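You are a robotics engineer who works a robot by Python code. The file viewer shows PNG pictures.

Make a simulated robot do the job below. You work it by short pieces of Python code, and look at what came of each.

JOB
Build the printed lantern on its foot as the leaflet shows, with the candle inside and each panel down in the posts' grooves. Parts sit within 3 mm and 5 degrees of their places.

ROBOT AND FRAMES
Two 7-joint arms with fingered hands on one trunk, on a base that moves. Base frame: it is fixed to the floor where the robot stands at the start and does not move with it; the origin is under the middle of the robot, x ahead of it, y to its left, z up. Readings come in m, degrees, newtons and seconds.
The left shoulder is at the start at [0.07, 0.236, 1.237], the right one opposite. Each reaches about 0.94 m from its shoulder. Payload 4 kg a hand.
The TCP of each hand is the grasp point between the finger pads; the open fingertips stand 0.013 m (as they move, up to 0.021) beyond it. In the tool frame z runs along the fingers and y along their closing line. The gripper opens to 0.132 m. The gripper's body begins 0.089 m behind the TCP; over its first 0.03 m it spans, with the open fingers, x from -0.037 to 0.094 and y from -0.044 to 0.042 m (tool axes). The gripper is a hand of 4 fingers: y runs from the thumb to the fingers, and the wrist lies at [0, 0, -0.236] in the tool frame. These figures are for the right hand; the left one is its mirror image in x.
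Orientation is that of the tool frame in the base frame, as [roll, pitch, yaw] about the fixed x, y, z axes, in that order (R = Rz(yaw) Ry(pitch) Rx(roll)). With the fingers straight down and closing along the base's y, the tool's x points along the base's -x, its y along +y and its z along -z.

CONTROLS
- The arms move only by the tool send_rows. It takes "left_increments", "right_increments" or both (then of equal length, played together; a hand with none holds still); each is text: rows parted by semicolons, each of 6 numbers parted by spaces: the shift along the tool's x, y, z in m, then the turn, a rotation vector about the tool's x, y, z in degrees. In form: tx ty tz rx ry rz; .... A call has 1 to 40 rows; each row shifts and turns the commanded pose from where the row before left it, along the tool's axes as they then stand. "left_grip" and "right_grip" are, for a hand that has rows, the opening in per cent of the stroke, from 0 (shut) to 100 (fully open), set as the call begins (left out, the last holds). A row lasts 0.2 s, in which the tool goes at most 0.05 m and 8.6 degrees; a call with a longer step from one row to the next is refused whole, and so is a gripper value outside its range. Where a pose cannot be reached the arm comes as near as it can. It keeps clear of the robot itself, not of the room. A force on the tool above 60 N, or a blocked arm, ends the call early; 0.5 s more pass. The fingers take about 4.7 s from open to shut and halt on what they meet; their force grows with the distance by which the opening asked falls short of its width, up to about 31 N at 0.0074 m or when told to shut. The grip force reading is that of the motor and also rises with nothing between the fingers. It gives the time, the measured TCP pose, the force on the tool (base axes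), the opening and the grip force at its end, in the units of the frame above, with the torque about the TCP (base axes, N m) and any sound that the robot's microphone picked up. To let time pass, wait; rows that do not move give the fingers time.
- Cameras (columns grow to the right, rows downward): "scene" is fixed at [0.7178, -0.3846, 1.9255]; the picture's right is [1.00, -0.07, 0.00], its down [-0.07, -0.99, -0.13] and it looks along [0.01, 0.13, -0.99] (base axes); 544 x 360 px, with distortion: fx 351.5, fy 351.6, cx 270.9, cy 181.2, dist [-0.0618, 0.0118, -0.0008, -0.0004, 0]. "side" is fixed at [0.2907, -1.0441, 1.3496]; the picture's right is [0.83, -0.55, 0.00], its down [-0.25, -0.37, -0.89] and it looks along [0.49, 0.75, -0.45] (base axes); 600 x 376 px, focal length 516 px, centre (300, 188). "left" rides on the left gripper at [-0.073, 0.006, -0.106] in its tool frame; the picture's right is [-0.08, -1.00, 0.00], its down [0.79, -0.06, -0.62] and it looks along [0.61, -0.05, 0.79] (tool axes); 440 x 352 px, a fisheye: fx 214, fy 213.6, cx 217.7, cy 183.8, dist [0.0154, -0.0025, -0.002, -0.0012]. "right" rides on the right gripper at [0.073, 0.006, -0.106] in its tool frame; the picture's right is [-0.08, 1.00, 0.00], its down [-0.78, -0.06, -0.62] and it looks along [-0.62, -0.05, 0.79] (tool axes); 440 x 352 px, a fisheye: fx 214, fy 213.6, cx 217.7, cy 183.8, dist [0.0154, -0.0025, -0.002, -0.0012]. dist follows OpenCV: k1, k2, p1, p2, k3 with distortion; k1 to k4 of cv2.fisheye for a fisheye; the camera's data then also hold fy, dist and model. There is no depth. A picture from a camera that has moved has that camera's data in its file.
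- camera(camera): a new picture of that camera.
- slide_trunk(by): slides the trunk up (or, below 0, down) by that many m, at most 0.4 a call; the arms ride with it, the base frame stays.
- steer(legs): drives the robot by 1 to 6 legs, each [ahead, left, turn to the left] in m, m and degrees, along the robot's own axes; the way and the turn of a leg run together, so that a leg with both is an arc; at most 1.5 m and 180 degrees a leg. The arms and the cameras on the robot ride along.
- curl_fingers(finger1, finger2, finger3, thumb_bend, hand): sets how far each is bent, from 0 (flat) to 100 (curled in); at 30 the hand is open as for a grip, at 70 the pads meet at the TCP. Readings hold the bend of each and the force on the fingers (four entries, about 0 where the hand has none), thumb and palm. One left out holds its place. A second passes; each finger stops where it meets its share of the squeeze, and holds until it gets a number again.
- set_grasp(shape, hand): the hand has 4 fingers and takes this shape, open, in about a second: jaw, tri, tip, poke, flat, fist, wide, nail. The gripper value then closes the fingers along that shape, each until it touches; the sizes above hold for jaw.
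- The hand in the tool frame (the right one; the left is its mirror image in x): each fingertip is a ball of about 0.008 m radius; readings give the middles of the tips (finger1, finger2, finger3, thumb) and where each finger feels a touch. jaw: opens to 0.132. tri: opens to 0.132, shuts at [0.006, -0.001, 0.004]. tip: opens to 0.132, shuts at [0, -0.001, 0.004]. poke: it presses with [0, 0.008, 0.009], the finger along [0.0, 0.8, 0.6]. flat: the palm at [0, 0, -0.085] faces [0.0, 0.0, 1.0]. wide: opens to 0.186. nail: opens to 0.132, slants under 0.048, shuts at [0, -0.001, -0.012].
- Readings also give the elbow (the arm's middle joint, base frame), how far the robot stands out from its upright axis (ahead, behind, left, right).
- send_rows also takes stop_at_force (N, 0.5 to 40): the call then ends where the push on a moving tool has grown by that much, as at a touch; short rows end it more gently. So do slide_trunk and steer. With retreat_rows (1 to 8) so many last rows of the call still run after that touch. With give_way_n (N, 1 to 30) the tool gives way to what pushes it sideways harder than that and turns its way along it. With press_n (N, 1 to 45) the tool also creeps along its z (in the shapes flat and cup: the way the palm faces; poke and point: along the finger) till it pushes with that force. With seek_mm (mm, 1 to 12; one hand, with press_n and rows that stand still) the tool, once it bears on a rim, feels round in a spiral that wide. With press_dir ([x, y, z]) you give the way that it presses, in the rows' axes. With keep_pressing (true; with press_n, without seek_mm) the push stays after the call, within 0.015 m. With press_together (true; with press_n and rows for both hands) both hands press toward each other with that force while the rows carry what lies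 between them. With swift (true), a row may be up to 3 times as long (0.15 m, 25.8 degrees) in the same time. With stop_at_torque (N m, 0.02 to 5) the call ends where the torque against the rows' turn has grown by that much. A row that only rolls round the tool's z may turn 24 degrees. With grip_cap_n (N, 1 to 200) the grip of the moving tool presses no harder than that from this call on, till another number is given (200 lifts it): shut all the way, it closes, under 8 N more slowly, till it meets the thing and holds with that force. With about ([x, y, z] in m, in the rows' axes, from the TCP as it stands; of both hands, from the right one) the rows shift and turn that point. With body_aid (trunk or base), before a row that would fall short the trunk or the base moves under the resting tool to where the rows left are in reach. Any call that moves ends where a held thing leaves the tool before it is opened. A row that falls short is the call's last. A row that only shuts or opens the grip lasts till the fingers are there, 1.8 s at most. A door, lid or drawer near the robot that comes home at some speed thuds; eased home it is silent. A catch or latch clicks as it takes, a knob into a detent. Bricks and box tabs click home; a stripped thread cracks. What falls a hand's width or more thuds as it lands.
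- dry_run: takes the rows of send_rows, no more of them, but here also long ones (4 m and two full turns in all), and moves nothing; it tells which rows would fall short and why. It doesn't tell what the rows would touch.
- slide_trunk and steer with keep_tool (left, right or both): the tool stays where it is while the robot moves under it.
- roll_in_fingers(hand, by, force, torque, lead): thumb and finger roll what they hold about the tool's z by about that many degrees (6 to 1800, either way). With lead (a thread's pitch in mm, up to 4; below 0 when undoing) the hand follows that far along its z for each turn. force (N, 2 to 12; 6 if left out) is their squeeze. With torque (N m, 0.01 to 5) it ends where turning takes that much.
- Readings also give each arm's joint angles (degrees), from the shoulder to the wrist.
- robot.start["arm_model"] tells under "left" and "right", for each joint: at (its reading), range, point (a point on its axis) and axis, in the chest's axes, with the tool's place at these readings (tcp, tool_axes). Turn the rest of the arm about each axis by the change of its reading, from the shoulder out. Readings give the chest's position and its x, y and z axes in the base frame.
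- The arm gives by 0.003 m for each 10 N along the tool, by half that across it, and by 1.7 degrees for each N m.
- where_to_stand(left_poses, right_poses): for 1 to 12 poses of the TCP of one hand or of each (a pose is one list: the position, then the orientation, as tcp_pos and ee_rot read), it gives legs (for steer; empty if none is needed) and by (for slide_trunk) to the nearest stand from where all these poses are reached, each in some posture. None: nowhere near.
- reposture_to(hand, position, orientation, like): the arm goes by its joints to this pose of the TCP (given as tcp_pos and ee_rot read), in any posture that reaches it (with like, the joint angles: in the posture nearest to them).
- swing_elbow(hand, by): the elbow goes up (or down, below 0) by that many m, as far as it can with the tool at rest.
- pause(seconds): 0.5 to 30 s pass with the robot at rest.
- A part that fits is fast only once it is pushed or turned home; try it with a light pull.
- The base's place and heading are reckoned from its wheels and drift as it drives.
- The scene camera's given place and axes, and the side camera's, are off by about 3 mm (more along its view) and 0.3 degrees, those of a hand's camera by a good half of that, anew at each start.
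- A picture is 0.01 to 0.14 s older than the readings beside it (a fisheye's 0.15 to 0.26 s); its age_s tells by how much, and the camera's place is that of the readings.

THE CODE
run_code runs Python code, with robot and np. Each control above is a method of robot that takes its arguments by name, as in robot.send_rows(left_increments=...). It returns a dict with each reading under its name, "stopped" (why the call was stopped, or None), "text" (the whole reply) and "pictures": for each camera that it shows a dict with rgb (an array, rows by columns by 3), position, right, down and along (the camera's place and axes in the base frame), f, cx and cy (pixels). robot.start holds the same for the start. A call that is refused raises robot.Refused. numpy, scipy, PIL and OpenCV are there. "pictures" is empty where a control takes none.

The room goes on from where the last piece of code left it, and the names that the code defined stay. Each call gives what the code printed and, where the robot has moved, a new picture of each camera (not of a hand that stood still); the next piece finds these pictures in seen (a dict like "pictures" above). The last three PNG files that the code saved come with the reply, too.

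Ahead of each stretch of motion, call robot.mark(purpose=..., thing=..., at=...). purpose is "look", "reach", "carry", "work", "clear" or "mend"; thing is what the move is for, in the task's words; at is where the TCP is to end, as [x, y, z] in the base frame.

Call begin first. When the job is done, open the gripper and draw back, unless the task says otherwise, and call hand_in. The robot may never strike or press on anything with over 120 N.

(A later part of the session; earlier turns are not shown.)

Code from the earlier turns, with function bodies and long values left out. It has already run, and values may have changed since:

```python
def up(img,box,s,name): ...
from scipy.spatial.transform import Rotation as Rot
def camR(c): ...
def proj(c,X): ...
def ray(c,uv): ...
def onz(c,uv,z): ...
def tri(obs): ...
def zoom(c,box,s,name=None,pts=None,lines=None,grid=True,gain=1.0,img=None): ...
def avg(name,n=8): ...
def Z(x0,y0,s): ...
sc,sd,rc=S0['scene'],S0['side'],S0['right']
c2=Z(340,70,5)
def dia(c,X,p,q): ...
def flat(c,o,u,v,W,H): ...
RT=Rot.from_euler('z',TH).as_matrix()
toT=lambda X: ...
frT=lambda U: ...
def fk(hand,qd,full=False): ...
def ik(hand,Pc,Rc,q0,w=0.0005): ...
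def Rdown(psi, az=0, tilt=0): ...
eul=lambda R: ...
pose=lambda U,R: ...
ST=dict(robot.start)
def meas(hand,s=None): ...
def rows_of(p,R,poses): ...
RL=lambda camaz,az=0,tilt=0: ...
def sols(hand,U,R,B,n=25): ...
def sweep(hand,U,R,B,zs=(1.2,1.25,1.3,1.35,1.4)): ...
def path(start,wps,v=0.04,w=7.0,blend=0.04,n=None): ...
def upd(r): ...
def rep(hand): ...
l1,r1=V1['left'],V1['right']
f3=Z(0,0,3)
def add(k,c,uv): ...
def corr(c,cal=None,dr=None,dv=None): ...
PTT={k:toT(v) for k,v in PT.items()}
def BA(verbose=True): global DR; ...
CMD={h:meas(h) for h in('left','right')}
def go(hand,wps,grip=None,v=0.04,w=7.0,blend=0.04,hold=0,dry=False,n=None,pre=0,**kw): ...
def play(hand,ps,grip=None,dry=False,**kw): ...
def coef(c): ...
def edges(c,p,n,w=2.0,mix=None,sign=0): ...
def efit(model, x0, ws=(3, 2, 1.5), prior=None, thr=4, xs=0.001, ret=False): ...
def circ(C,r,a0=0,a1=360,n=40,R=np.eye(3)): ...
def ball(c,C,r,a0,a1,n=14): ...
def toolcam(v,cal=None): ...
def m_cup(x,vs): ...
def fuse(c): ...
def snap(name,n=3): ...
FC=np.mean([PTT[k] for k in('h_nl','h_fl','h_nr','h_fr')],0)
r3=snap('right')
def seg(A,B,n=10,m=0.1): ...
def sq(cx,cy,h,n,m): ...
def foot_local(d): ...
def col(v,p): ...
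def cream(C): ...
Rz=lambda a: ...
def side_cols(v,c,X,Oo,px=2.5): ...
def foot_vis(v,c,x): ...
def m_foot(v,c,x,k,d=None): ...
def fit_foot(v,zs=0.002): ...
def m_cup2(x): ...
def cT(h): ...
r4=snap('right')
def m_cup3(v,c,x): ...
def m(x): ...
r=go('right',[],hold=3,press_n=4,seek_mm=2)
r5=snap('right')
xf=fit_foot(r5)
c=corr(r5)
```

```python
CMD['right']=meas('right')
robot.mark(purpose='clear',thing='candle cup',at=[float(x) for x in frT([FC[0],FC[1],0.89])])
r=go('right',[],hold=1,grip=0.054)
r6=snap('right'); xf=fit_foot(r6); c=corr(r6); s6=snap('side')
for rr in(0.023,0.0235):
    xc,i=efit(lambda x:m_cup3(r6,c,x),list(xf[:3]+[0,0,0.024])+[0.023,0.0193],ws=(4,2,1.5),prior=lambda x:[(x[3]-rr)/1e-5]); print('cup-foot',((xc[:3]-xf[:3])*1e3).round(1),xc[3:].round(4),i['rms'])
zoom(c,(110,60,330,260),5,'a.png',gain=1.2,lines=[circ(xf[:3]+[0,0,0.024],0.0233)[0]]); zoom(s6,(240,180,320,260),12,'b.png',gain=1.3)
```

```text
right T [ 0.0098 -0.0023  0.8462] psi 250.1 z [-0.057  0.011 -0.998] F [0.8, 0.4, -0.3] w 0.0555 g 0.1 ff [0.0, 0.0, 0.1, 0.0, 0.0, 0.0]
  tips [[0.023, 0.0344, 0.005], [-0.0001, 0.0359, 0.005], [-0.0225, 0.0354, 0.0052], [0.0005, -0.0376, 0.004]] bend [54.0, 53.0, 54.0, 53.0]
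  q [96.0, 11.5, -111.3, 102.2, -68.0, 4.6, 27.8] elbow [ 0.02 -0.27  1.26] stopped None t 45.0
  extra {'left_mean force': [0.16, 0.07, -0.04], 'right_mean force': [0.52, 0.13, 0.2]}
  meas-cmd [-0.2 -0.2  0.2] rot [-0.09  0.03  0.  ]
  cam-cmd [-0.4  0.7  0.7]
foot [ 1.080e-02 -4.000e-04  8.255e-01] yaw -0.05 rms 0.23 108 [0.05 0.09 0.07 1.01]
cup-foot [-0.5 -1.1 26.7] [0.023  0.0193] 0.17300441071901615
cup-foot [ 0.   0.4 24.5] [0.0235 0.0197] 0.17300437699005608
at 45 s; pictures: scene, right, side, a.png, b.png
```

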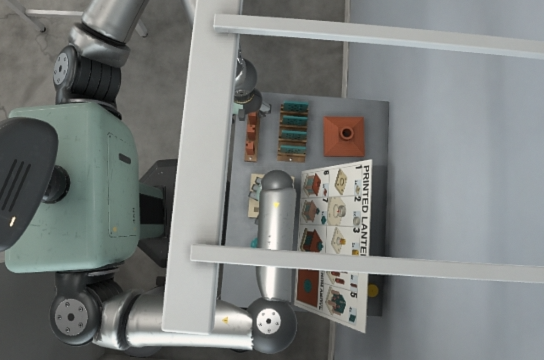

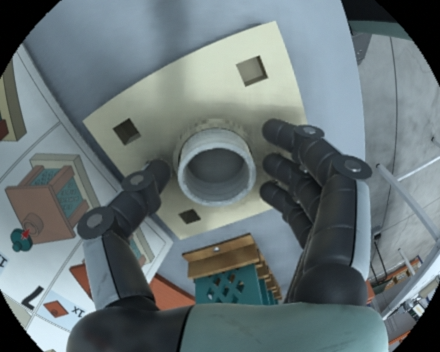

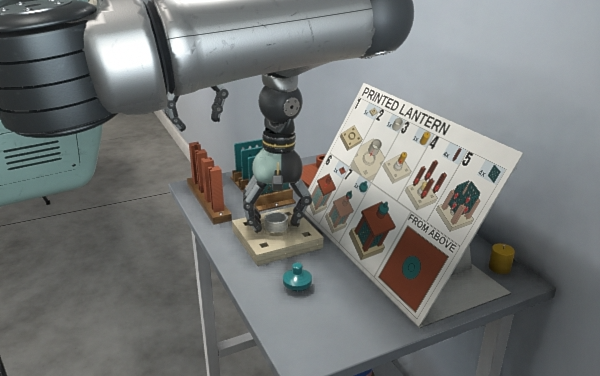

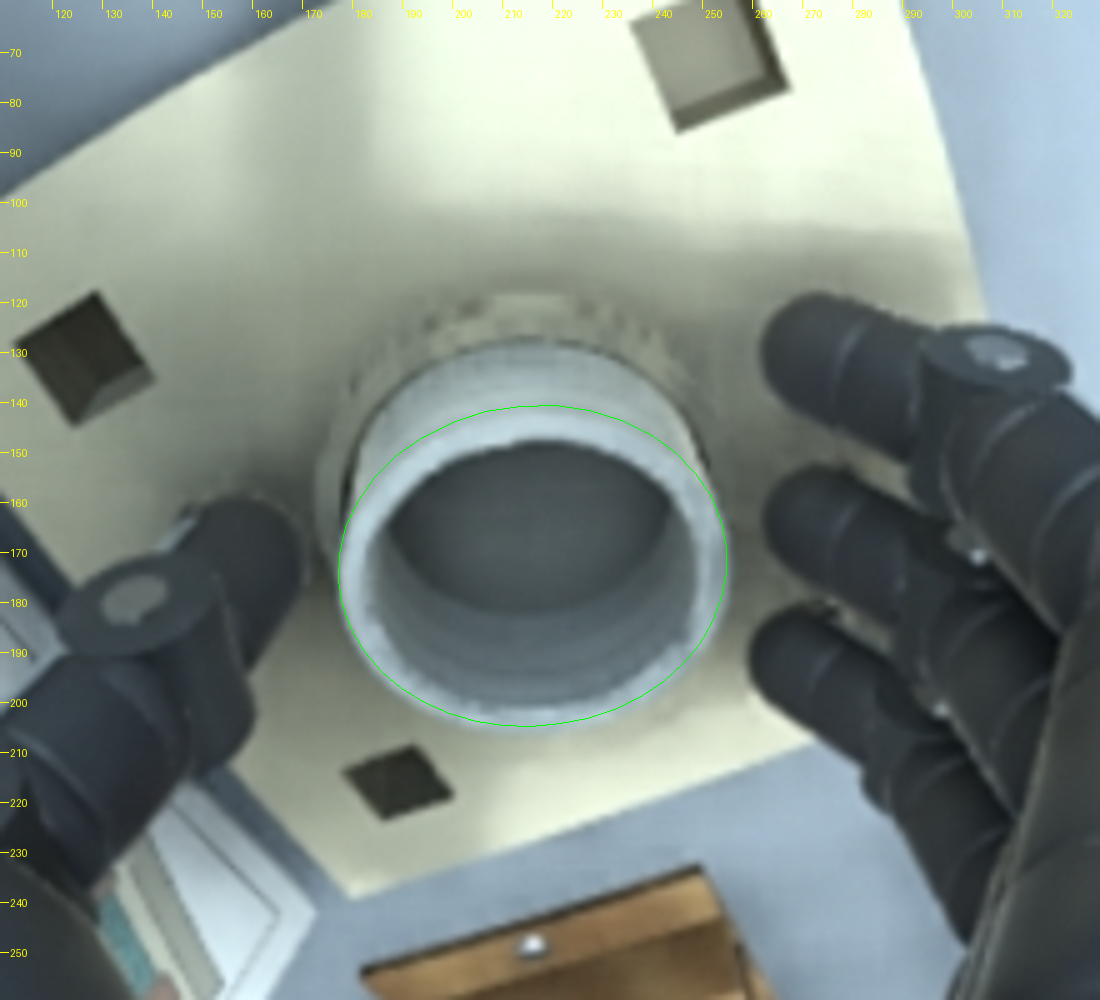

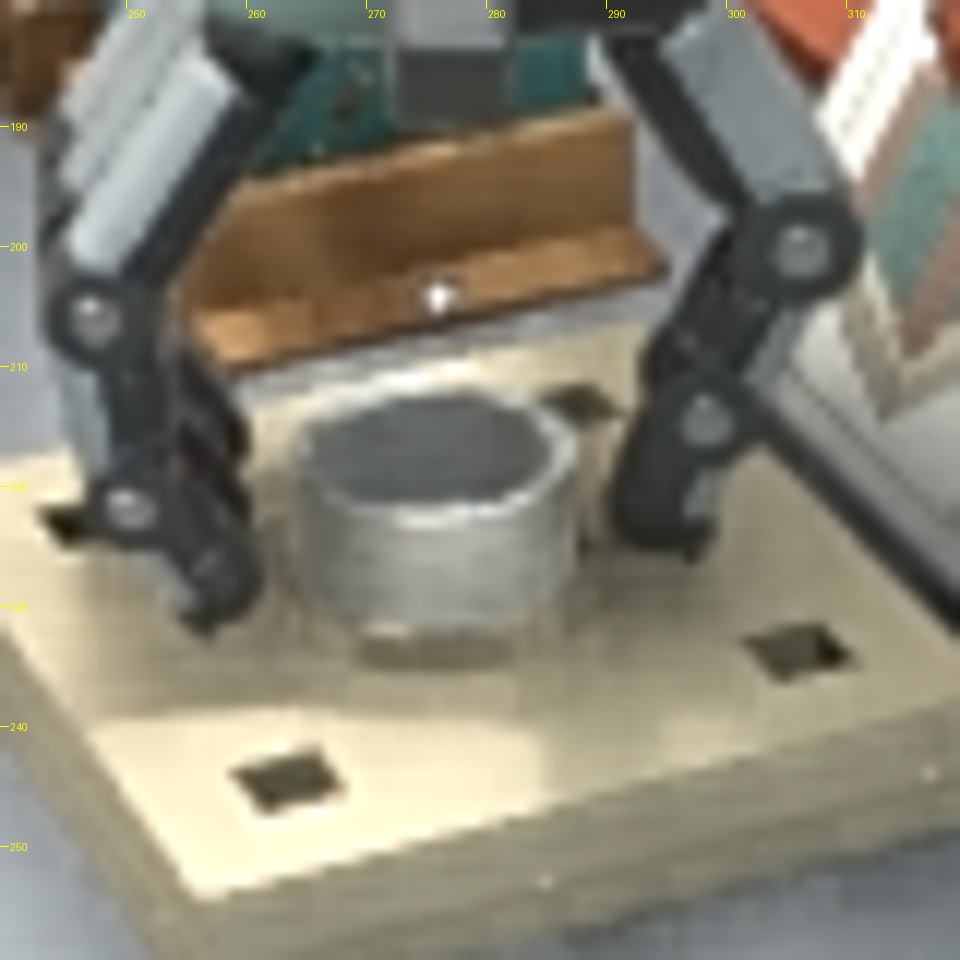

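```python
tc=toolcam(r6)
def onx(c,uv,x):
    d=ray(c,uv); t=(x-c['position'][0])/d[:,0]; return c['position']+d*t[:,None]
print('finger',onx(tc,[(365,168),(319.5,130),(353,166),(308,129),(329,159),(279,127.5)],0.032).round(3))
print('thumb',onx(tc,[(92,222),(131.5,180),(96,220),(136,179),(101,218),(147,178)],0.011).round(3))
cs=corr(sd); print('strut',onz(cs,[c2(657,992),c2(855,1112),c2(560,1020)],0.801).round(3))
def ony(c,uv,y):
    d=ray(c,uv); t=(y-c['position'][1])/d[:,1]; return c['position']+d*t[:,None]
print(ony(cs,[c2(657,992),c2(645,880)],-0.25).round(3))
print('wall',onz(corr(r1),[f3(245,25),f3(372,243)],0.08).round(3),onz(corr(r1),[f3(275,0),f3(398,228)],0.0).round(3),onz(corr(sd),[(145,100),(186,164)],0).round(3),onz(corr(sd),[(146,91),(187,152)],0.08).round(3))
def m_candle(vs,x):
    out=[]
    for v,c,a0,a1 in vs:
        X,T,d=circ(x[:3],x[3],a0,a1); out.append((v,c,X,T,dict(out=d,mix=[.6,.4,-1],sign=-1)))
    v,c=vs[0][:2]; az=np.degrees(np.arctan2(*(c['position']-x[:3])[[1,0]]))
    X,T,d=circ(x[:3]-[0,0,x[4]],x[3],az-80,az+80); out.append((v,c,X,T,dict(out=d,mix=[.6,.4,-1],sign=-1)))
    return out
vs=[(sd,cs,-40,110),(sc,corr(sc),-110,30)]
x,i=efit(lambda x:m_candle(vs,x),list(PTT['candle'])+[0.018,0.04]); print('candle',x.round(4),i['rms'])
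zoom(cs,(440,220,560,320),10,'a.png',gain=2,pts=np.vstack([m[2] for m in m_candle(vs,x)]))
```

```text
finger [[ 0.032  0.057 -0.05 ]
 [ 0.032  0.052 -0.017]
 [ 0.032  0.053 -0.049]
 [ 0.032  0.046 -0.016]
 [ 0.032  0.045 -0.043]
 [ 0.032  0.032 -0.014]]
thumb [[ 0.011 -0.056 -0.05 ]
 [ 0.011 -0.045 -0.019]
 [ 0.011 -0.054 -0.048]
 [ 0.011 -0.043 -0.018]
 [ 0.011 -0.052 -0.047]
 [ 0.011 -0.036 -0.018]]
strut [[ 0.285 -0.251  0.801]
 [ 0.297 -0.333  0.801]
 [ 0.243 -0.249  0.801]]
[[ 0.287 -0.25   0.8  ]
 [ 0.271 -0.25   0.852]]
wall [[ 0.378 -0.822  0.08 ]
 [ 0.381 -0.385  0.08 ]] [[ 0.348 -0.862  0.   ]
 [ 0.364 -0.385  0.   ]] [[0.383 3.738 0.   ]
 [0.344 2.226 0.   ]] [[0.401 3.731 0.08 ]
 [0.359 2.227 0.08 ]]
candle [ 0.336  -0.2695  0.8385  0.018   0.041 ] 0.10983591391021282
at 45 s; pictures: a.png
```

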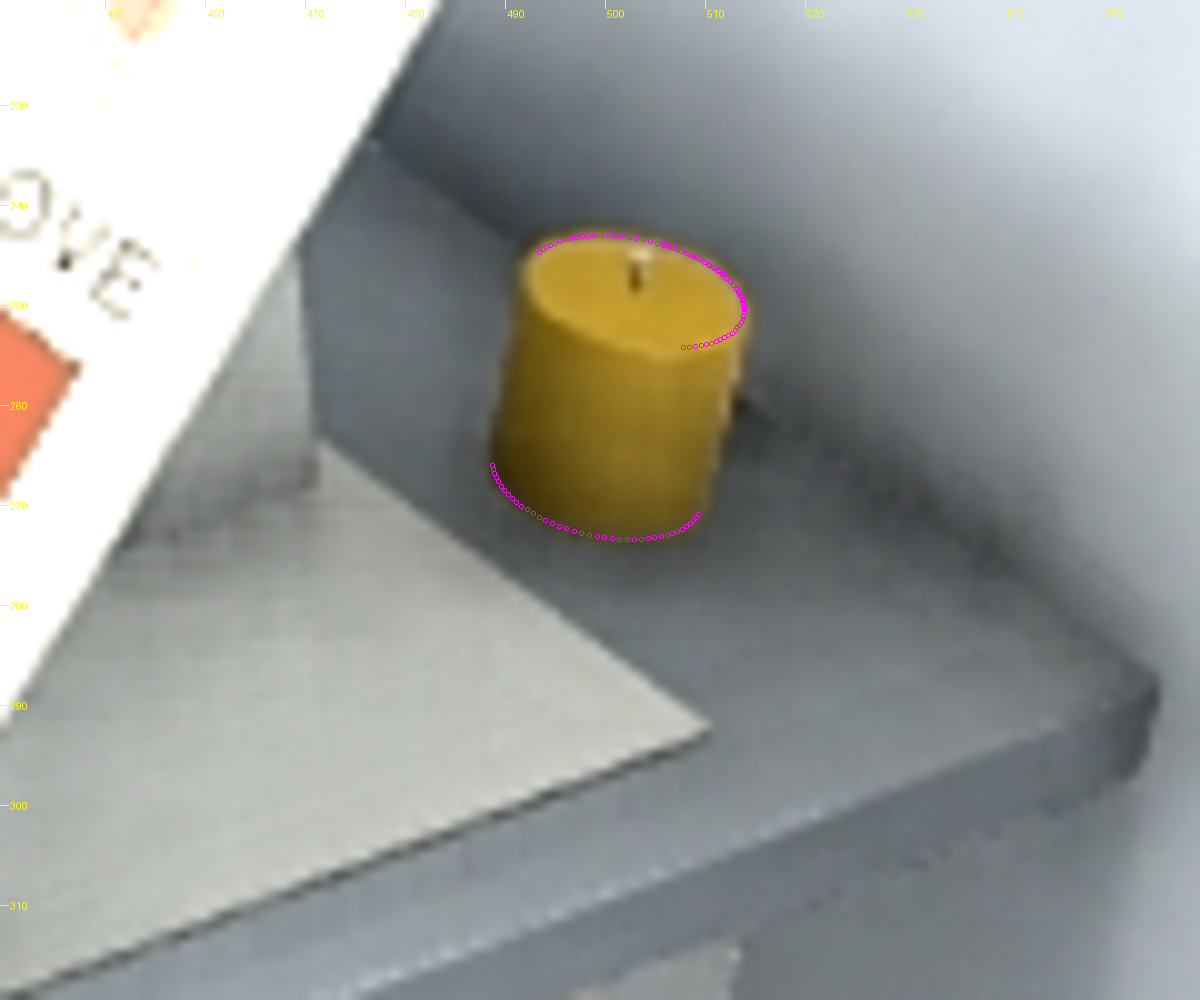

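```python
def hand_spheres(op,hand='right',ops=None):
    S=[]
    def cap(a,b,r,n=5):
        for t in np.linspace(0,1,n): S.append(list(np.array(a)*(1-t)+np.array(b)*t)+[r])
    sx=1 if hand=='right' else -1
    for k,x in enumerate((0.023*sx,0,-0.023*sx)):
        y=(op if ops is None else ops[k])/2+0.008; I=lambda v:np.interp(y,[0.008,0.017,0.0355,0.042,0.074],v)
        pip=[x,I([0.040,0.045,0.053,0.057,0.060]),I([-0.040,-0.043,-0.049,-0.05,-0.052])]; dip=[x,I([0.024,0.032,0.046,0.052,0.068]),I([-0.013,-0.014,-0.016,-0.017,-0.019])]
        cap([x,0.02,-0.09],pip,0.0105);cap(pip,dip,0.0095);cap(dip,[x,y,0.005],0.008)
    y=op/2+0.01; I=lambda v:np.interp(y,[0.01,0.030,0.0376,0.043,0.076],v)
    pip=[0,-I([0.044,0.052,0.054,0.056,0.057]),I([-0.042,-0.047,-0.048,-0.05,-0.05])]; dip=[0,-I([0.02,0.036,0.043,0.045,0.068]),-0.018]
    cap([0,-0.02,-0.09],pip,0.012);cap(pip,dip,0.011);cap(dip,[0,-y,0.004],0.0095)
    for x in(-0.012,0.012):
        for y in(-0.018,0.018): S.append([x,y,-0.11,0.029])
    cap([0,0,-0.125],[0,0,-0.236],0.041,6); S.append([0.079*sx,0.006,-0.114,0.019])
    return np.array(S)
def obst():
    A=[]
    for t in np.linspace(0,1,60):
        for v in np.linspace(-0.333,0.089,85): A.append([0.105+0.151*t,v,0.802+0.261*t])
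    St=[]
    for z in np.linspace(0.8,1.0,50):
        for u in np.linspace(0.105+0.58*(z-0.8),0.287-0.31*(z-0.8),40): St.append([u,-0.25,z])
    return np.array(A),np.array(St)
from scipy.spatial import cKDTree
LEAF,STRUT=[cKDTree(x) for x in obst()]
def chest():
    return np.array(ST['chest position']),np.array(ST['chest axes']).T
def clear(U,R,op,hand='right',q0=None):
    S=hand_spheres(op,hand); X=S[:,:3]@(RT.T@R).T+U; r=S[:,3]
    out=dict(wall=(0.381-X[:,0]-r).min(),leaf=(LEAF.query(X)[0]-r).min(),strut=(STRUT.query(X)[0]-r).min(),tab=(X[:,2]-r-0.80).min())
    out={k:round(v*1e3) for k,v in out.items()}
    if q0 is not None:
        cp,cR=chest(); q,e,_=ik(hand,cR.T@(frT(U)-cp),cR.T@R,np.array(q0,float)); pts=toT(fk(hand,q,True)[2]@cR.T+cp)
        Xa=np.vstack([np.linspace(pts[5],pts[4],5),np.linspace(pts[4],pts[3],12)]); out['arm']=round((LEAF.query(Xa)[0]-0.045).min()*1e3); out['q']=q.round(0); out['e']=round(e,4)
    return out
CAN=np.array([0.336,-0.2695,0.840])
for az in(-120,-125,-130,-135,-140):
    for tl in(40,45,50,55):
        R=Rdown(az+360,az,tl); U=CAN-[0,0,0.007]-(RT.T@R)@[0,0,0.004]
        print(az,tl,clear(U,R,0.05,q0=[70,45,-85,60,-50,20,-40]))
```

```text
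-120 40 {'wall': 3, 'leaf': 29, 'strut': 11, 'tab': 9, 'arm': 30, 'q': array([ 71.,  45., -84.,  54., -47.,  22., -41.]), 'e': np.float64(0.0)}
-120 45 {'wall': 5, 'leaf': 38, 'strut': 10, 'tab': 8, 'arm': 43, 'q': array([ 68.,  47., -81.,  55., -43.,  24., -41.]), 'e': np.float64(0.0)}
-120 50 {'wall': 5, 'leaf': 46, 'strut': 10, 'tab': 7, 'arm': 55, 'q': array([ 64.,  49., -79.,  55., -39.,  28., -42.]), 'e': np.float64(0.0)}
-120 55 {'wall': 5, 'leaf': 53, 'strut': 10, 'tab': 6, 'arm': 66, 'q': array([ 61.,  49., -76.,  55., -34.,  31., -43.]), 'e': np.float64(0.0)}
-125 40 {'wall': 7, 'leaf': 19, 'strut': 9, 'tab': 9, 'arm': 20, 'q': array([ 69.,  48., -81.,  60., -45.,  16., -35.]), 'e': np.float64(0.0)}
-125 45 {'wall': 7, 'leaf': 27, 'strut': 9, 'tab': 8, 'arm': 32, 'q': array([ 65.,  50., -79.,  61., -40.,  18., -36.]), 'e': np.float64(0.0)}
-125 50 {'wall': 7, 'leaf': 35, 'strut': 8, 'tab': 7, 'arm': 44, 'q': array([ 62.,  51., -76.,  62., -35.,  21., -36.]), 'e': np.float64(0.0)}
-125 55 {'wall': 7, 'leaf': 42, 'strut': 8, 'tab': 6, 'arm': 54, 'q': array([ 58.,  52., -73.,  62., -30.,  24., -37.]), 'e': np.float64(0.0)}
-130 40 {'wall': 9, 'leaf': 8, 'strut': 5, 'tab': 9, 'arm': 10, 'q': array([ 67.,  50., -79.,  65., -43.,  10., -29.]), 'e': np.float64(0.0)}
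-130 45 {'wall': 9, 'leaf': 16, 'strut': 6, 'tab': 8, 'arm': 22, 'q': array([ 64.,  52., -77.,  66., -37.,  12., -30.]), 'e': np.float64(0.0)}
-130 50 {'wall': 9, 'leaf': 23, 'strut': 5, 'tab': 7, 'arm': 33, 'q': array([ 60.,  53., -75.,  67., -32.,  15., -31.]), 'e': np.float64(0.0)}
-130 55 {'wall': 9, 'leaf': 30, 'strut': 5, 'tab': 6, 'arm': 43, 'q': array([ 56.,  54., -73.,  68., -26.,  18., -32.]), 'e': np.float64(0.0)}
-135 40 {'wall': 11, 'leaf': -2, 'strut': 2, 'tab': 9, 'arm': 1, 'q': array([ 66.,  51., -78.,  69., -41.,   5., -24.]), 'e': np.float64(0.0)}
-135 45 {'wall': 11, 'leaf': 5, 'strut': 1, 'tab': 8, 'arm': 12, 'q': array([ 62.,  53., -76.,  71., -35.,   7., -25.]), 'e': np.float64(0.0)}
-135 50 {'wall': 11, 'leaf': 11, 'strut': 1, 'tab': 7, 'arm': 22, 'q': array([ 58.,  55., -75.,  72., -29.,   9., -26.]), 'e': np.float64(0.0)}
-135 55 {'wall': 11, 'leaf': 17, 'strut': 1, 'tab': 6, 'arm': 31, 'q': array([ 54.,  56., -73.,  73., -22.,  11., -27.]), 'e': np.float64(0.0)}
-140 40 {'wall': 13, 'leaf': -13, 'strut': -1, 'tab': 9, 'arm': -8, 'q': array([ 65.,  52., -78.,  72., -39.,  -0., -19.]), 'e': np.float64(0.0)}
-140 45 {'wall': 13, 'leaf': -6, 'strut': -1, 'tab': 8, 'arm': 3, 'q': array([ 61.,  54., -76.,  75., -33.,   1., -20.]), 'e': np.float64(0.0)}
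-140 50 {'wall': 13, 'leaf': -1, 'strut': -3, 'tab': 7, 'arm': 12, 'q': array([ 57.,  56., -75.,  76., -26.,   3., -21.]), 'e': np.float64(0.0)}
-140 55 {'wall': 13, 'leaf': 4, 'strut': -3, 'tab': 6, 'arm': 20, 'q': array([ 53.,  57., -73.,  77., -19.,   5., -23.]), 'e': np.float64(0.0)}
at 45 s; pictures: none, as the robot has not moved
```

```python
RC=Rdown(237,-123,46); UC=CAN-[0,0,0.007]-(RT.T@RC)@[0,0,0.004]
u0=cT('right')
wps=[(u0+[0,0,0.06],Rdown(250)),([0.0,-0.25,0.915],Rdown(243,-123,22)),([0.04,-0.43,0.905],Rdown(239,-123,38)),([0.24,-0.43,0.875],RC),([0.304,-0.33,0.852],RC)]
ps=path(CMD['right'],[(frT(U),R) for U,R in wps],0.04,7,0.08)
q=np.array(ST['right_joint angles']); mn=99
for p,R in ps:
    o=clear(toT(p),R,0.055,q0=q); q=o['q']; print(toT(p).round(3),o); mn=min(mn,o['wall'],o['leaf'],o['strut'],o['arm'])
print(mn)
if mn>=15:
    robot.mark(purpose='reach',thing='candle',at=[float(x) for x in frT(UC)])
    r=play('right',ps)
    r7=snap('right'); s7=snap('side'); zoom(r7,(0,0,440,352),3,'a.png',gain=1.2); zoom(s7,(400,180,600,360),6,'b.png',gain=1.6)
```

```text
[ 0.01  -0.002  0.857] {'wall': 306, 'leaf': 67, 'strut': 233, 'tab': 42, 'arm': 174, 'q': array([  97.,   12., -111.,  102.,  -69.,    5.,   28.]), 'e': np.float64(0.0)}
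[ 0.01  -0.003  0.884] {'wall': 307, 'leaf': 81, 'strut': 239, 'tab': 70, 'arm': 192, 'q': array([ 100.,   12., -109.,  105.,  -71.,    6.,   30.]), 'e': np.float64(0.0)}
[ 0.009 -0.03   0.907] {'wall': 311, 'leaf': 94, 'strut': 219, 'tab': 93, 'arm': 214, 'q': array([ 102.,   18., -108.,  113.,  -71.,    4.,   33.]), 'e': np.float64(0.0)}
[ 0.007 -0.07   0.908] {'wall': 314, 'leaf': 96, 'strut': 186, 'tab': 93, 'arm': 221, 'q': array([ 103.,   28., -108.,  121.,  -69.,   -0.,   32.]), 'e': np.float64(0.0)}
[ 0.006 -0.109  0.91 ] {'wall': 318, 'leaf': 99, 'strut': 157, 'tab': 92, 'arm': 229, 'q': array([ 103.,   38., -109.,  128.,  -67.,   -4.,   30.]), 'e': np.float64(0.0)}
[ 0.004 -0.148  0.911] {'wall': 321, 'leaf': 101, 'strut': 132, 'tab': 92, 'arm': 237, 'q': array([ 103.,   48., -110.,  133.,  -65.,   -7.,   25.]), 'e': np.float64(0.0)}
[ 0.003 -0.188  0.913] {'wall': 325, 'leaf': 103, 'strut': 114, 'tab': 92, 'arm': 243, 'q': array([ 103.,   60., -111.,  137.,  -63.,   -9.,   17.]), 'e': np.float64(0.0)}
[ 0.004 -0.227  0.913] {'wall': 326, 'leaf': 103, 'strut': 105, 'tab': 91, 'arm': 248, 'q': array([ 103.,   72., -112.,  138.,  -61.,   -9.,    7.]), 'e': np.float64(0.0)}
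[ 0.007 -0.267  0.913] {'wall': 325, 'leaf': 100, 'strut': 106, 'tab': 90, 'arm': 249, 'q': array([ 103.,   83., -112.,  137.,  -59.,   -7.,   -4.]), 'e': np.float64(0.0)}
[ 0.013 -0.306  0.912] {'wall': 321, 'leaf': 95, 'strut': 118, 'tab': 88, 'arm': 252, 'q': array([ 103.,   92., -112.,  134.,  -57.,   -3.,  -15.]), 'e': np.float64(0.0)}
[ 0.021 -0.344  0.91 ] {'wall': 314, 'leaf': 91, 'strut': 138, 'tab': 85, 'arm': 261, 'q': array([ 102.,   99., -113.,  129.,  -55.,    2.,  -24.]), 'e': np.float64(0.0)}
[ 0.033 -0.382  0.907] {'wall': 304, 'leaf': 98, 'strut': 159, 'tab': 81, 'arm': 273, 'q': array([ 102.,  103., -113.,  123.,  -52.,    9.,  -32.]), 'e': np.float64(0.0)}
[ 0.057 -0.412  0.903] {'wall': 281, 'leaf': 105, 'strut': 162, 'tab': 76, 'arm': 279, 'q': array([ 102.,  103., -115.,  115.,  -48.,   15.,  -37.]), 'e': np.float64(0.0)}
[ 0.093 -0.427  0.897] {'wall': 246, 'leaf': 91, 'strut': 155, 'tab': 70, 'arm': 268, 'q': array([ 101.,   98., -117.,  106.,  -44.,   20.,  -38.]), 'e': np.float64(0.0)}
[ 0.132 -0.43   0.891] {'wall': 207, 'leaf': 67, 'strut': 143, 'tab': 64, 'arm': 249, 'q': array([ 100.,   91., -119.,   99.,  -38.,   24.,  -37.]), 'e': np.float64(0.0)}
[ 0.171 -0.43   0.885] {'wall': 168, 'leaf': 53, 'strut': 136, 'tab': 58, 'arm': 231, 'q': array([  97.,   85., -120.,   91.,  -33.,   28.,  -34.]), 'e': np.float64(0.0)}
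[ 0.209 -0.427  0.879] {'wall': 129, 'leaf': 55, 'strut': 133, 'tab': 51, 'arm': 213, 'q': array([  94.,   78., -119.,   83.,  -27.,   32.,  -31.]), 'e': np.float64(0.0)}
[ 0.244 -0.41   0.872] {'wall': 94, 'leaf': 53, 'strut': 117, 'tab': 44, 'arm': 188, 'q': array([  90.,   72., -118.,   77.,  -23.,   34.,  -28.]), 'e': np.float64(0.0)}
[ 0.271 -0.382  0.864] {'wall': 68, 'leaf': 43, 'strut': 88, 'tab': 36, 'arm': 153, 'q': array([  87.,   66., -117.,   74.,  -21.,   33.,  -25.]), 'e': np.float64(0.0)}
[ 0.289 -0.354  0.858] {'wall': 50, 'leaf': 48, 'strut': 60, 'tab': 29, 'arm': 121, 'q': array([  86.,   62., -116.,   72.,  -19.,   31.,  -23.]), 'e': np.float64(0.0)}
[ 0.3   -0.337  0.854] {'wall': 39, 'leaf': 47, 'strut': 45, 'tab': 25, 'arm': 102, 'q': array([  85.,   60., -115.,   70.,  -19.,   31.,  -21.]), 'e': np.float64(0.0)}
[ 0.304 -0.33   0.852] {'wall': 34, 'leaf': 46, 'strut': 40, 'tab': 24, 'arm': 95, 'q': array([  84.,   58., -115.,   69.,  -18.,   30.,  -21.]), 'e': np.float64(0.0)}
34
right T [ 0.3018 -0.3316  0.8494] psi 236.4 z [ 0.393  0.601 -0.696] F [-0.6, 0.3, 0.1] w 0.0549 g 0.2 ff [0.0, 0.0, 0.1, 0.0, 0.0, 0.0]
  tips [[0.023, 0.0344, 0.005], [-0.0001, 0.0359, 0.005], [-0.0225, 0.0354, 0.0052], [-0.0001, -0.0369, 0.0046]] bend [54.0, 53.0, 54.0, 53.0]
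  q [86.6, 58.9, -118.7, 70.8, -16.0, 30.0, -19.0] elbow [-0.09 -0.53  1.21] stopped None t 50.5
  meas-cmd [-2.2 -1.6 -2.6] rot [ 0.03  0.23 -0.38]
  cam-cmd [-1.  -2.5 -2.3]
at 51 s; pictures: scene, right, side, a.png, b.png
```

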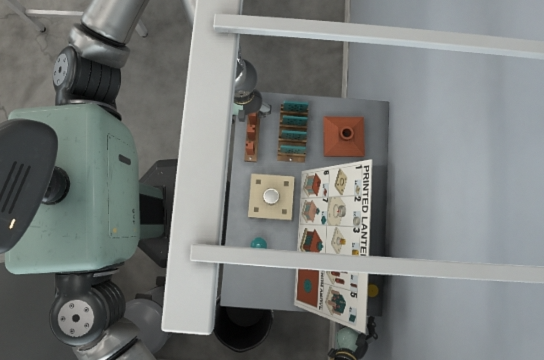

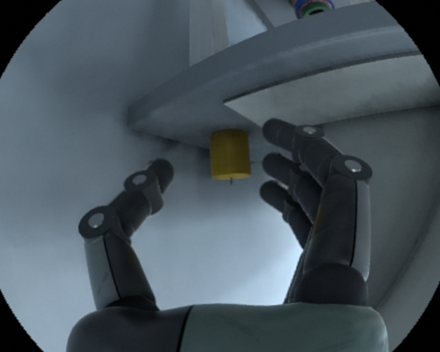

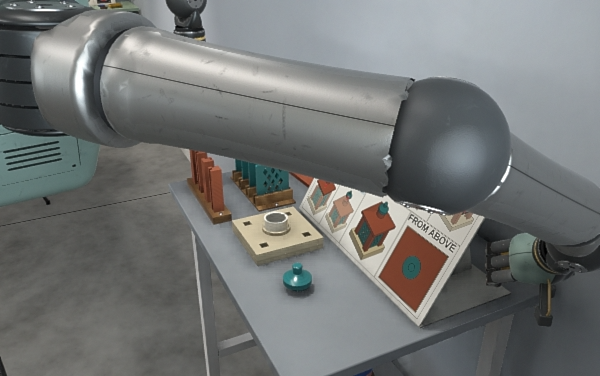

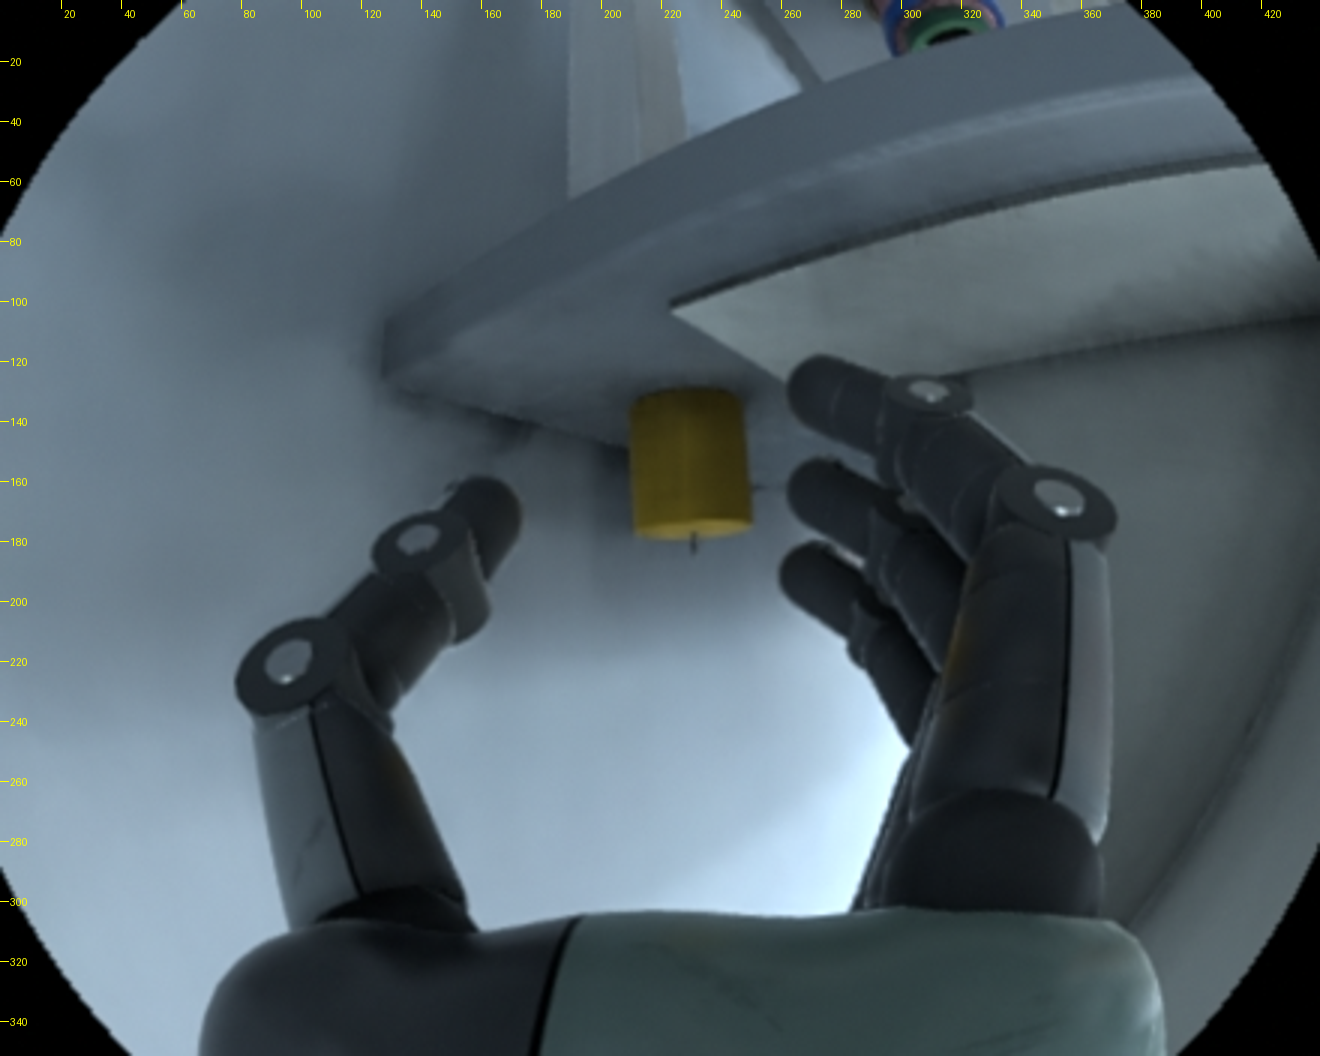

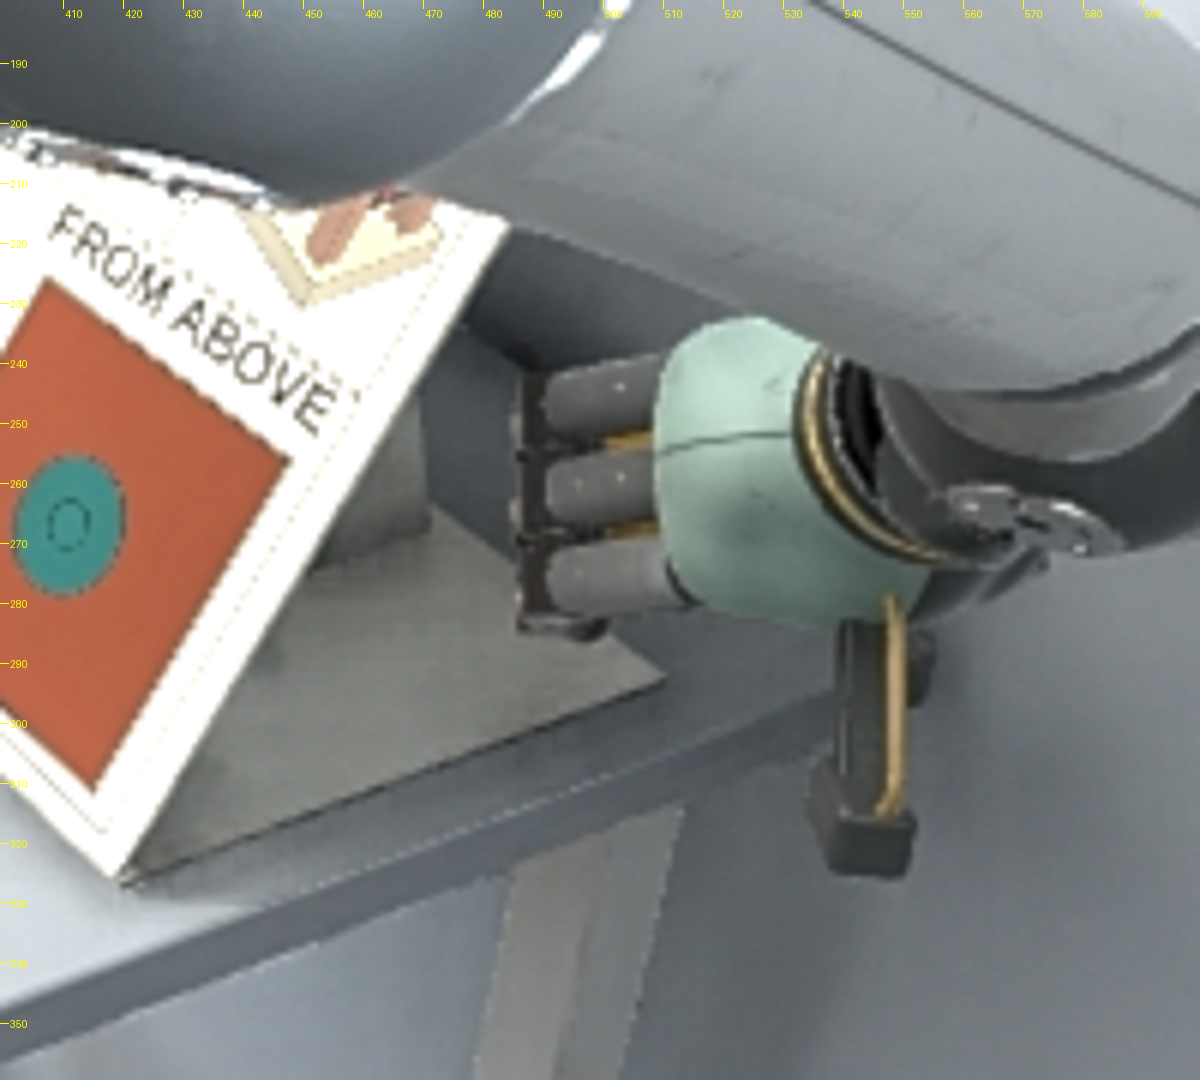

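```python
def m_cyl(v,c,C,r,h,R=np.eye(3),mix=(.6,.4,-1),sides=(0.1,0.9),bot=80,top=80):
    # C: centre of the top, camera above the top
    d=R.T@(c['position']-C); az=np.degrees(np.arctan2(d[1],d[0])); al=np.degrees(np.arccos(r/np.hypot(d[0],d[1]))); out=[]; o=lambda d:dict(out=d,mix=mix,sign=-1)
    if top:
        X,T,dd=circ(C,r,az+180-top,az+180+top,20,R); out.append((v,c,X,T,o(dd+0.2*R[:,2])))
    if bot:
        X,T,dd=circ(C-h*R[:,2],r,az-bot,az+bot,20,R); out.append((v,c,X,T,o(dd-0.2*R[:,2])))
    for s in(-1,1):
        a=np.radians(az+s*al); dd=R@[np.cos(a),np.sin(a),0]; X,T=seg(C+r*dd-sides[0]*h*R[:,2],C+r*dd-sides[1]*h*R[:,2],16,0); out.append((v,c,X,T,o(dd)))
    return out
c7=corr(r7)
for rr in(0.018,0.0185,0.019):
    x,i=efit(lambda x:m_cyl(r7,c7,x[:3],rr,x[3]),list(CAN)+[0.04],ws=(5,3,1.5)); print(rr,x.round(4),i['rms'])
x,i=efit(lambda x:m_cyl(r7,c7,x[:3],x[4],x[3])+m_cyl(sd,cs,x[:3]+x[5:8],x[4],x[3]),list(CAN)+[0.04,0.018,0,0,0],ws=(5,3,1.5),prior=lambda x:x[5:8]/0.001); print(x.round(4),i['rms'])
print('plate corner',onz(c7,[f3(670,312)],0.802).round(4),'table corner',onz(c7,[f3(383,377),f3(625,447)],0.80).round(4),'strut',onz(c7,[f3(1000,368),f3(1300,317)],0.802).round(4))
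zoom(c7,(190,110,270,200),12,'a.png',gain=1.8,pts=np.vstack([m[2] for m in m_cyl(r7,c7,x[:3],x[4],x[3])]))
def vtcp(v):
    c=corr(v); t=toolcam(v); R=camR(c).T@camR(t); return c['position']-R@t['position'],R
print(vtcp(r7)[0],cT('right'))
```

```text
0.018 [ 0.3317 -0.2711  0.8438  0.0389] 0.19869321472644186
0.0185 [ 0.3346 -0.2665  0.8431  0.04  ] 0.19859198926145197
0.019 [ 0.3375 -0.262   0.8423  0.0411] 0.19866820141376568
[ 3.343e-01 -2.670e-01  8.431e-01  3.990e-02  1.850e-02 -2.000e-04
 -4.200e-03 -3.500e-03] 0.18070933005749457
plate corner [[ 0.3003 -0.324   0.802 ]] table corner [[ 0.3795 -0.3503  0.8   ]
 [ 0.3831 -0.2376  0.8   ]] strut [[ 0.2376 -0.2346  0.802 ]
 [ 0.1343 -0.2365  0.802 ]]
[ 0.30264299 -0.3322487   0.8493515 ] [ 0.304 -0.33   0.852]
at 51 s; pictures: a.png
```

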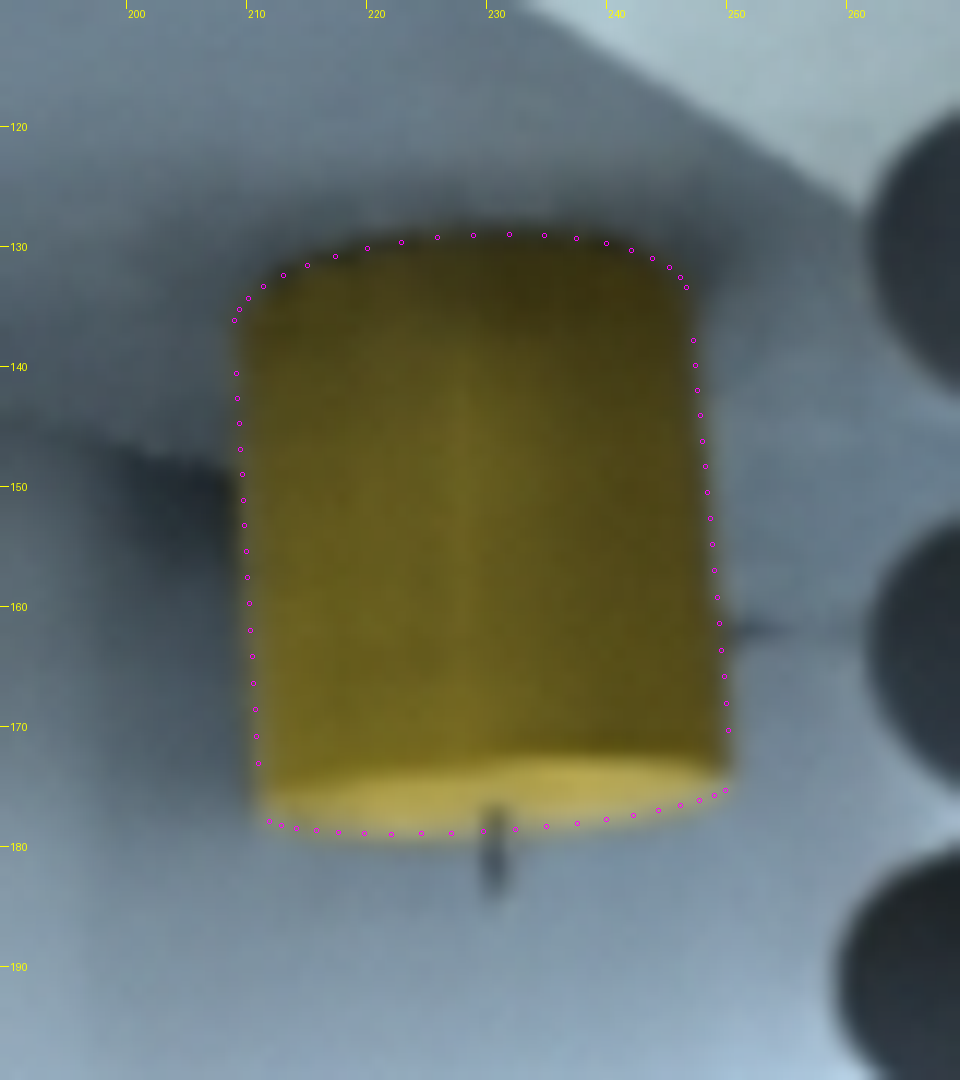

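```python
CAN=np.array([0.3343,-0.2675,0.843])
pt,Rt=vtcp(r7); d=CAN-[0,0,0.007]-(pt+Rt@[0,-0.0005,0.0045]); u1=cT('right')+d
print(u1,clear(pt+d,RT@Rt,0.05))
r=go('right',[(u1+[-0.014,-0.0215,0.008],RC),(u1,RC)],grip=0.050,v=0.006,stop_at_force=4)
r8=snap('right'); c8=corr(r8)
x,i=efit(lambda x:m_cyl(r8,c8,x[:3],0.0185,x[3],top=60),list(CAN)+[0.04],ws=(6,3,1.5)); print(x.round(4),i['rms'])
pt,Rt=vtcp(r8); print('tips',pt+Rt@[0,-0.0005,0.0045])
zoom(c8,(120,90,320,230),7,'a.png',gain=1.8,pts=np.vstack([m[2] for m in m_cyl(r8,c8,x[:3],0.0185,x[3])]))
```

```text
[ 0.33347179 -0.26767972  0.8417834 ] {'wall': 9, 'leaf': 28, 'strut': 7, 'tab': 11}
right T [ 0.3318 -0.2695  0.8382] psi 236.5 z [ 0.392  0.602 -0.696] F [0.1, 0.3, -0.6] w 0.0499 g 0.1 ff [0.0, 0.1, 0.0, 0.0, 0.0, 0.0]
  tips [[0.023, 0.0327, 0.0056], [-0.0001, 0.0323, 0.0042], [-0.0241, 0.0327, 0.0044], [0.0004, -0.0348, 0.0024]] bend [55.0, 55.0, 55.0, 55.0]
  q [83.6, 50.5, -115.7, 66.3, -15.7, 26.8, -15.7] elbow [-0.06 -0.49  1.2 ] stopped None t 54.1
  meas-cmd [-1.6 -1.8 -3.6] rot [ 0.03  0.23 -0.28]
  cam-cmd [-1.3 -2.1 -2.1]
[ 0.3352 -0.2676  0.8422  0.04  ] 0.1949401053151346
tips [ 0.33426979 -0.26722275  0.83578008]
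at 54 s; pictures: scene, right, side, a.png
```

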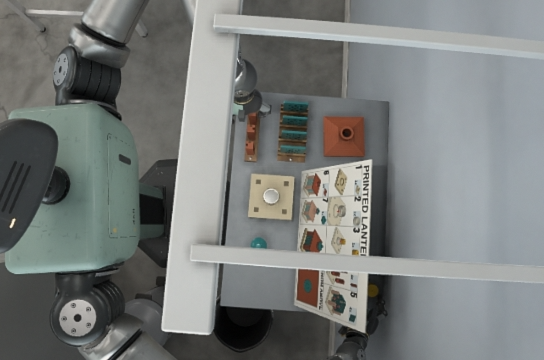

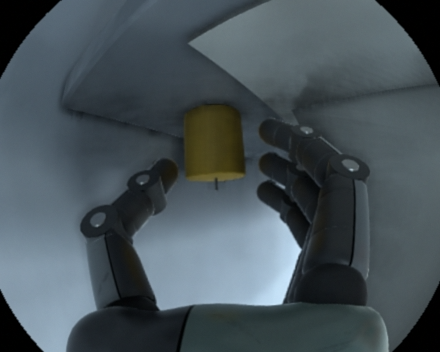

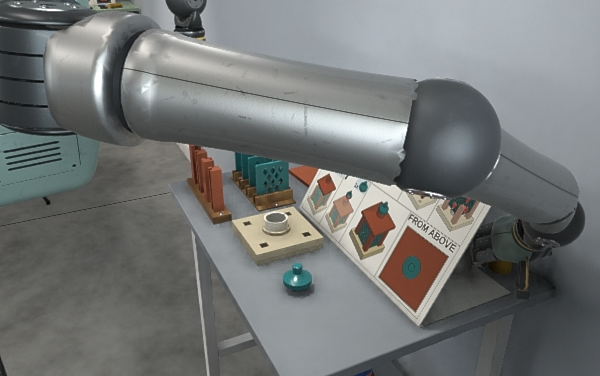

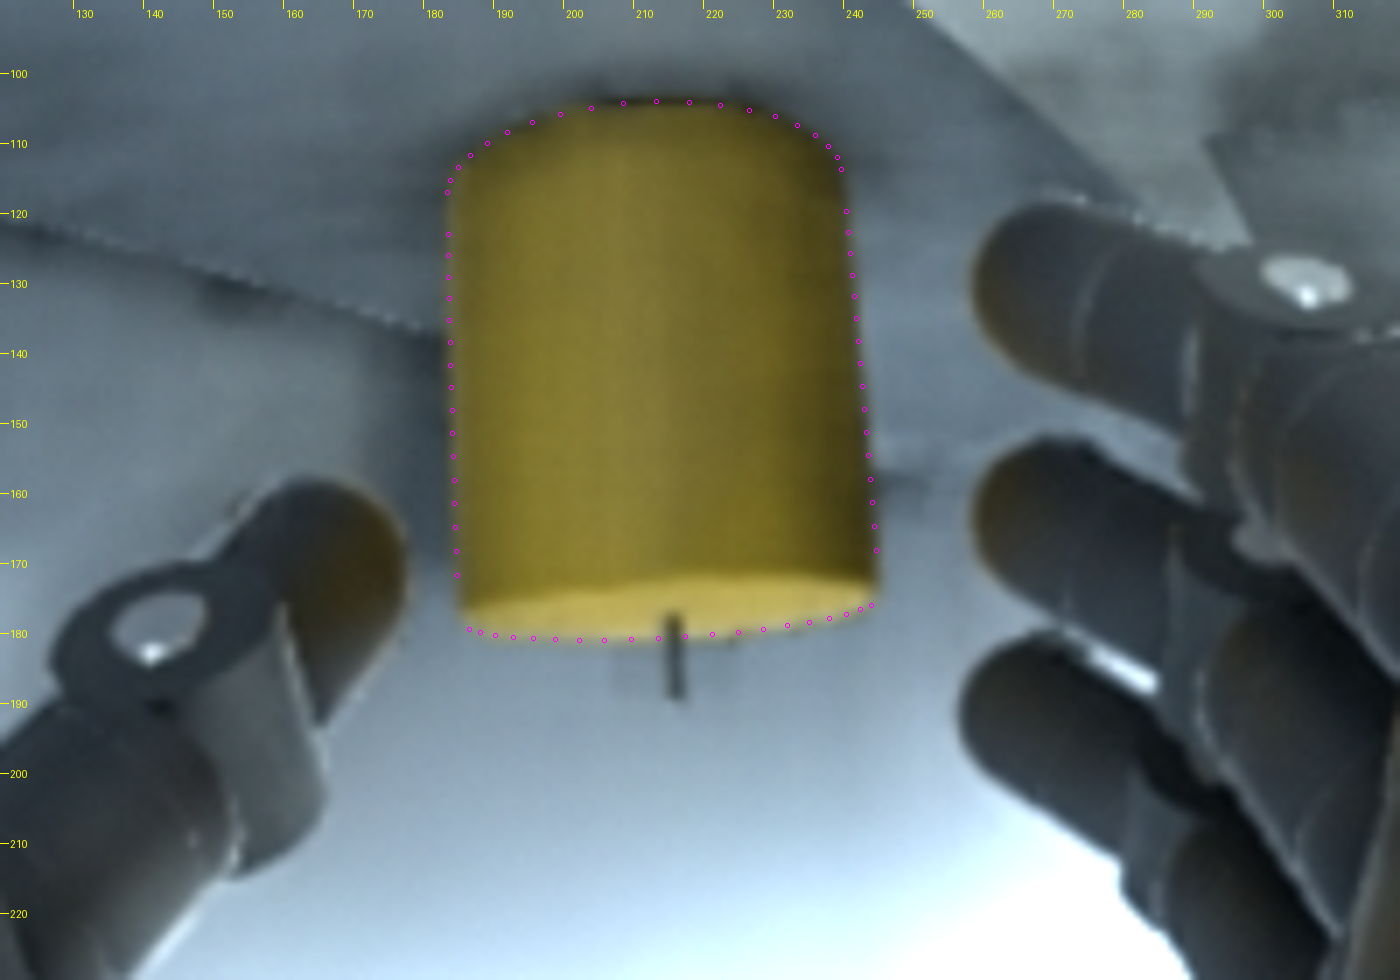

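```python
r=upd(robot.curl_fingers(hand='right',finger2=63,thumb_bend=63)); rep('right'); print(r.get('right_touch'))
r9=snap('right'); c9=corr(r9)
tiltR=lambda a,b:Rot.from_rotvec([a,b,0]).as_matrix()
x,i=efit(lambda x:m_cyl(r9,c9,x[:3],0.0185,0.04,tiltR(*x[3:5]),top=60,sides=(0.4,0.95)),list(CAN)+[0,0],ws=(6,3,1.5)); print(x[:3].round(4),np.degrees(x[3:]).round(1),i['rms'],i['sg'])
zoom(c9,(120,90,320,230),7,'a.png',gain=1.8,pts=np.vstack([m[2] for m in m_cyl(r9,c9,x[:3],0.0185,0.04,tiltR(*x[3:5]))]))
```

```text
right T [ 0.3319 -0.2696  0.8383] psi 236.4 z [ 0.393  0.601 -0.696] F [0.3, -0.9, 1.3] w 0.0442 g 4.8 ff [0.0, 4.8, 0.0, 0.1, 4.9, 0.0]
  tips [[0.023, 0.0327, 0.0056], [-0.0002, 0.029, 0.0058], [-0.0241, 0.0327, 0.0044], [0.0011, -0.0219, 0.0039]] bend [55.0, 57.0, 55.0, 63.0]
  q [83.6, 50.5, -115.7, 66.3, -15.7, 26.8, -15.7] elbow [-0.06 -0.49  1.2 ] stopped None t 55.3
[None, [-0.0009, 0.023, 0.0062], None, [-0.0011, -0.0138, 0.0055]]
  cam-cmd [-1.4 -2.2 -2. ]
[ 0.3308 -0.2657  0.8426] [ 0.2 -0.4] 0.14045119755241772 [1.27208602e-04 1.37619572e-04 8.98662091e-05 5.12778157e-03
 4.51149674e-03]
at 55 s; pictures: scene, right, side, a.png
```

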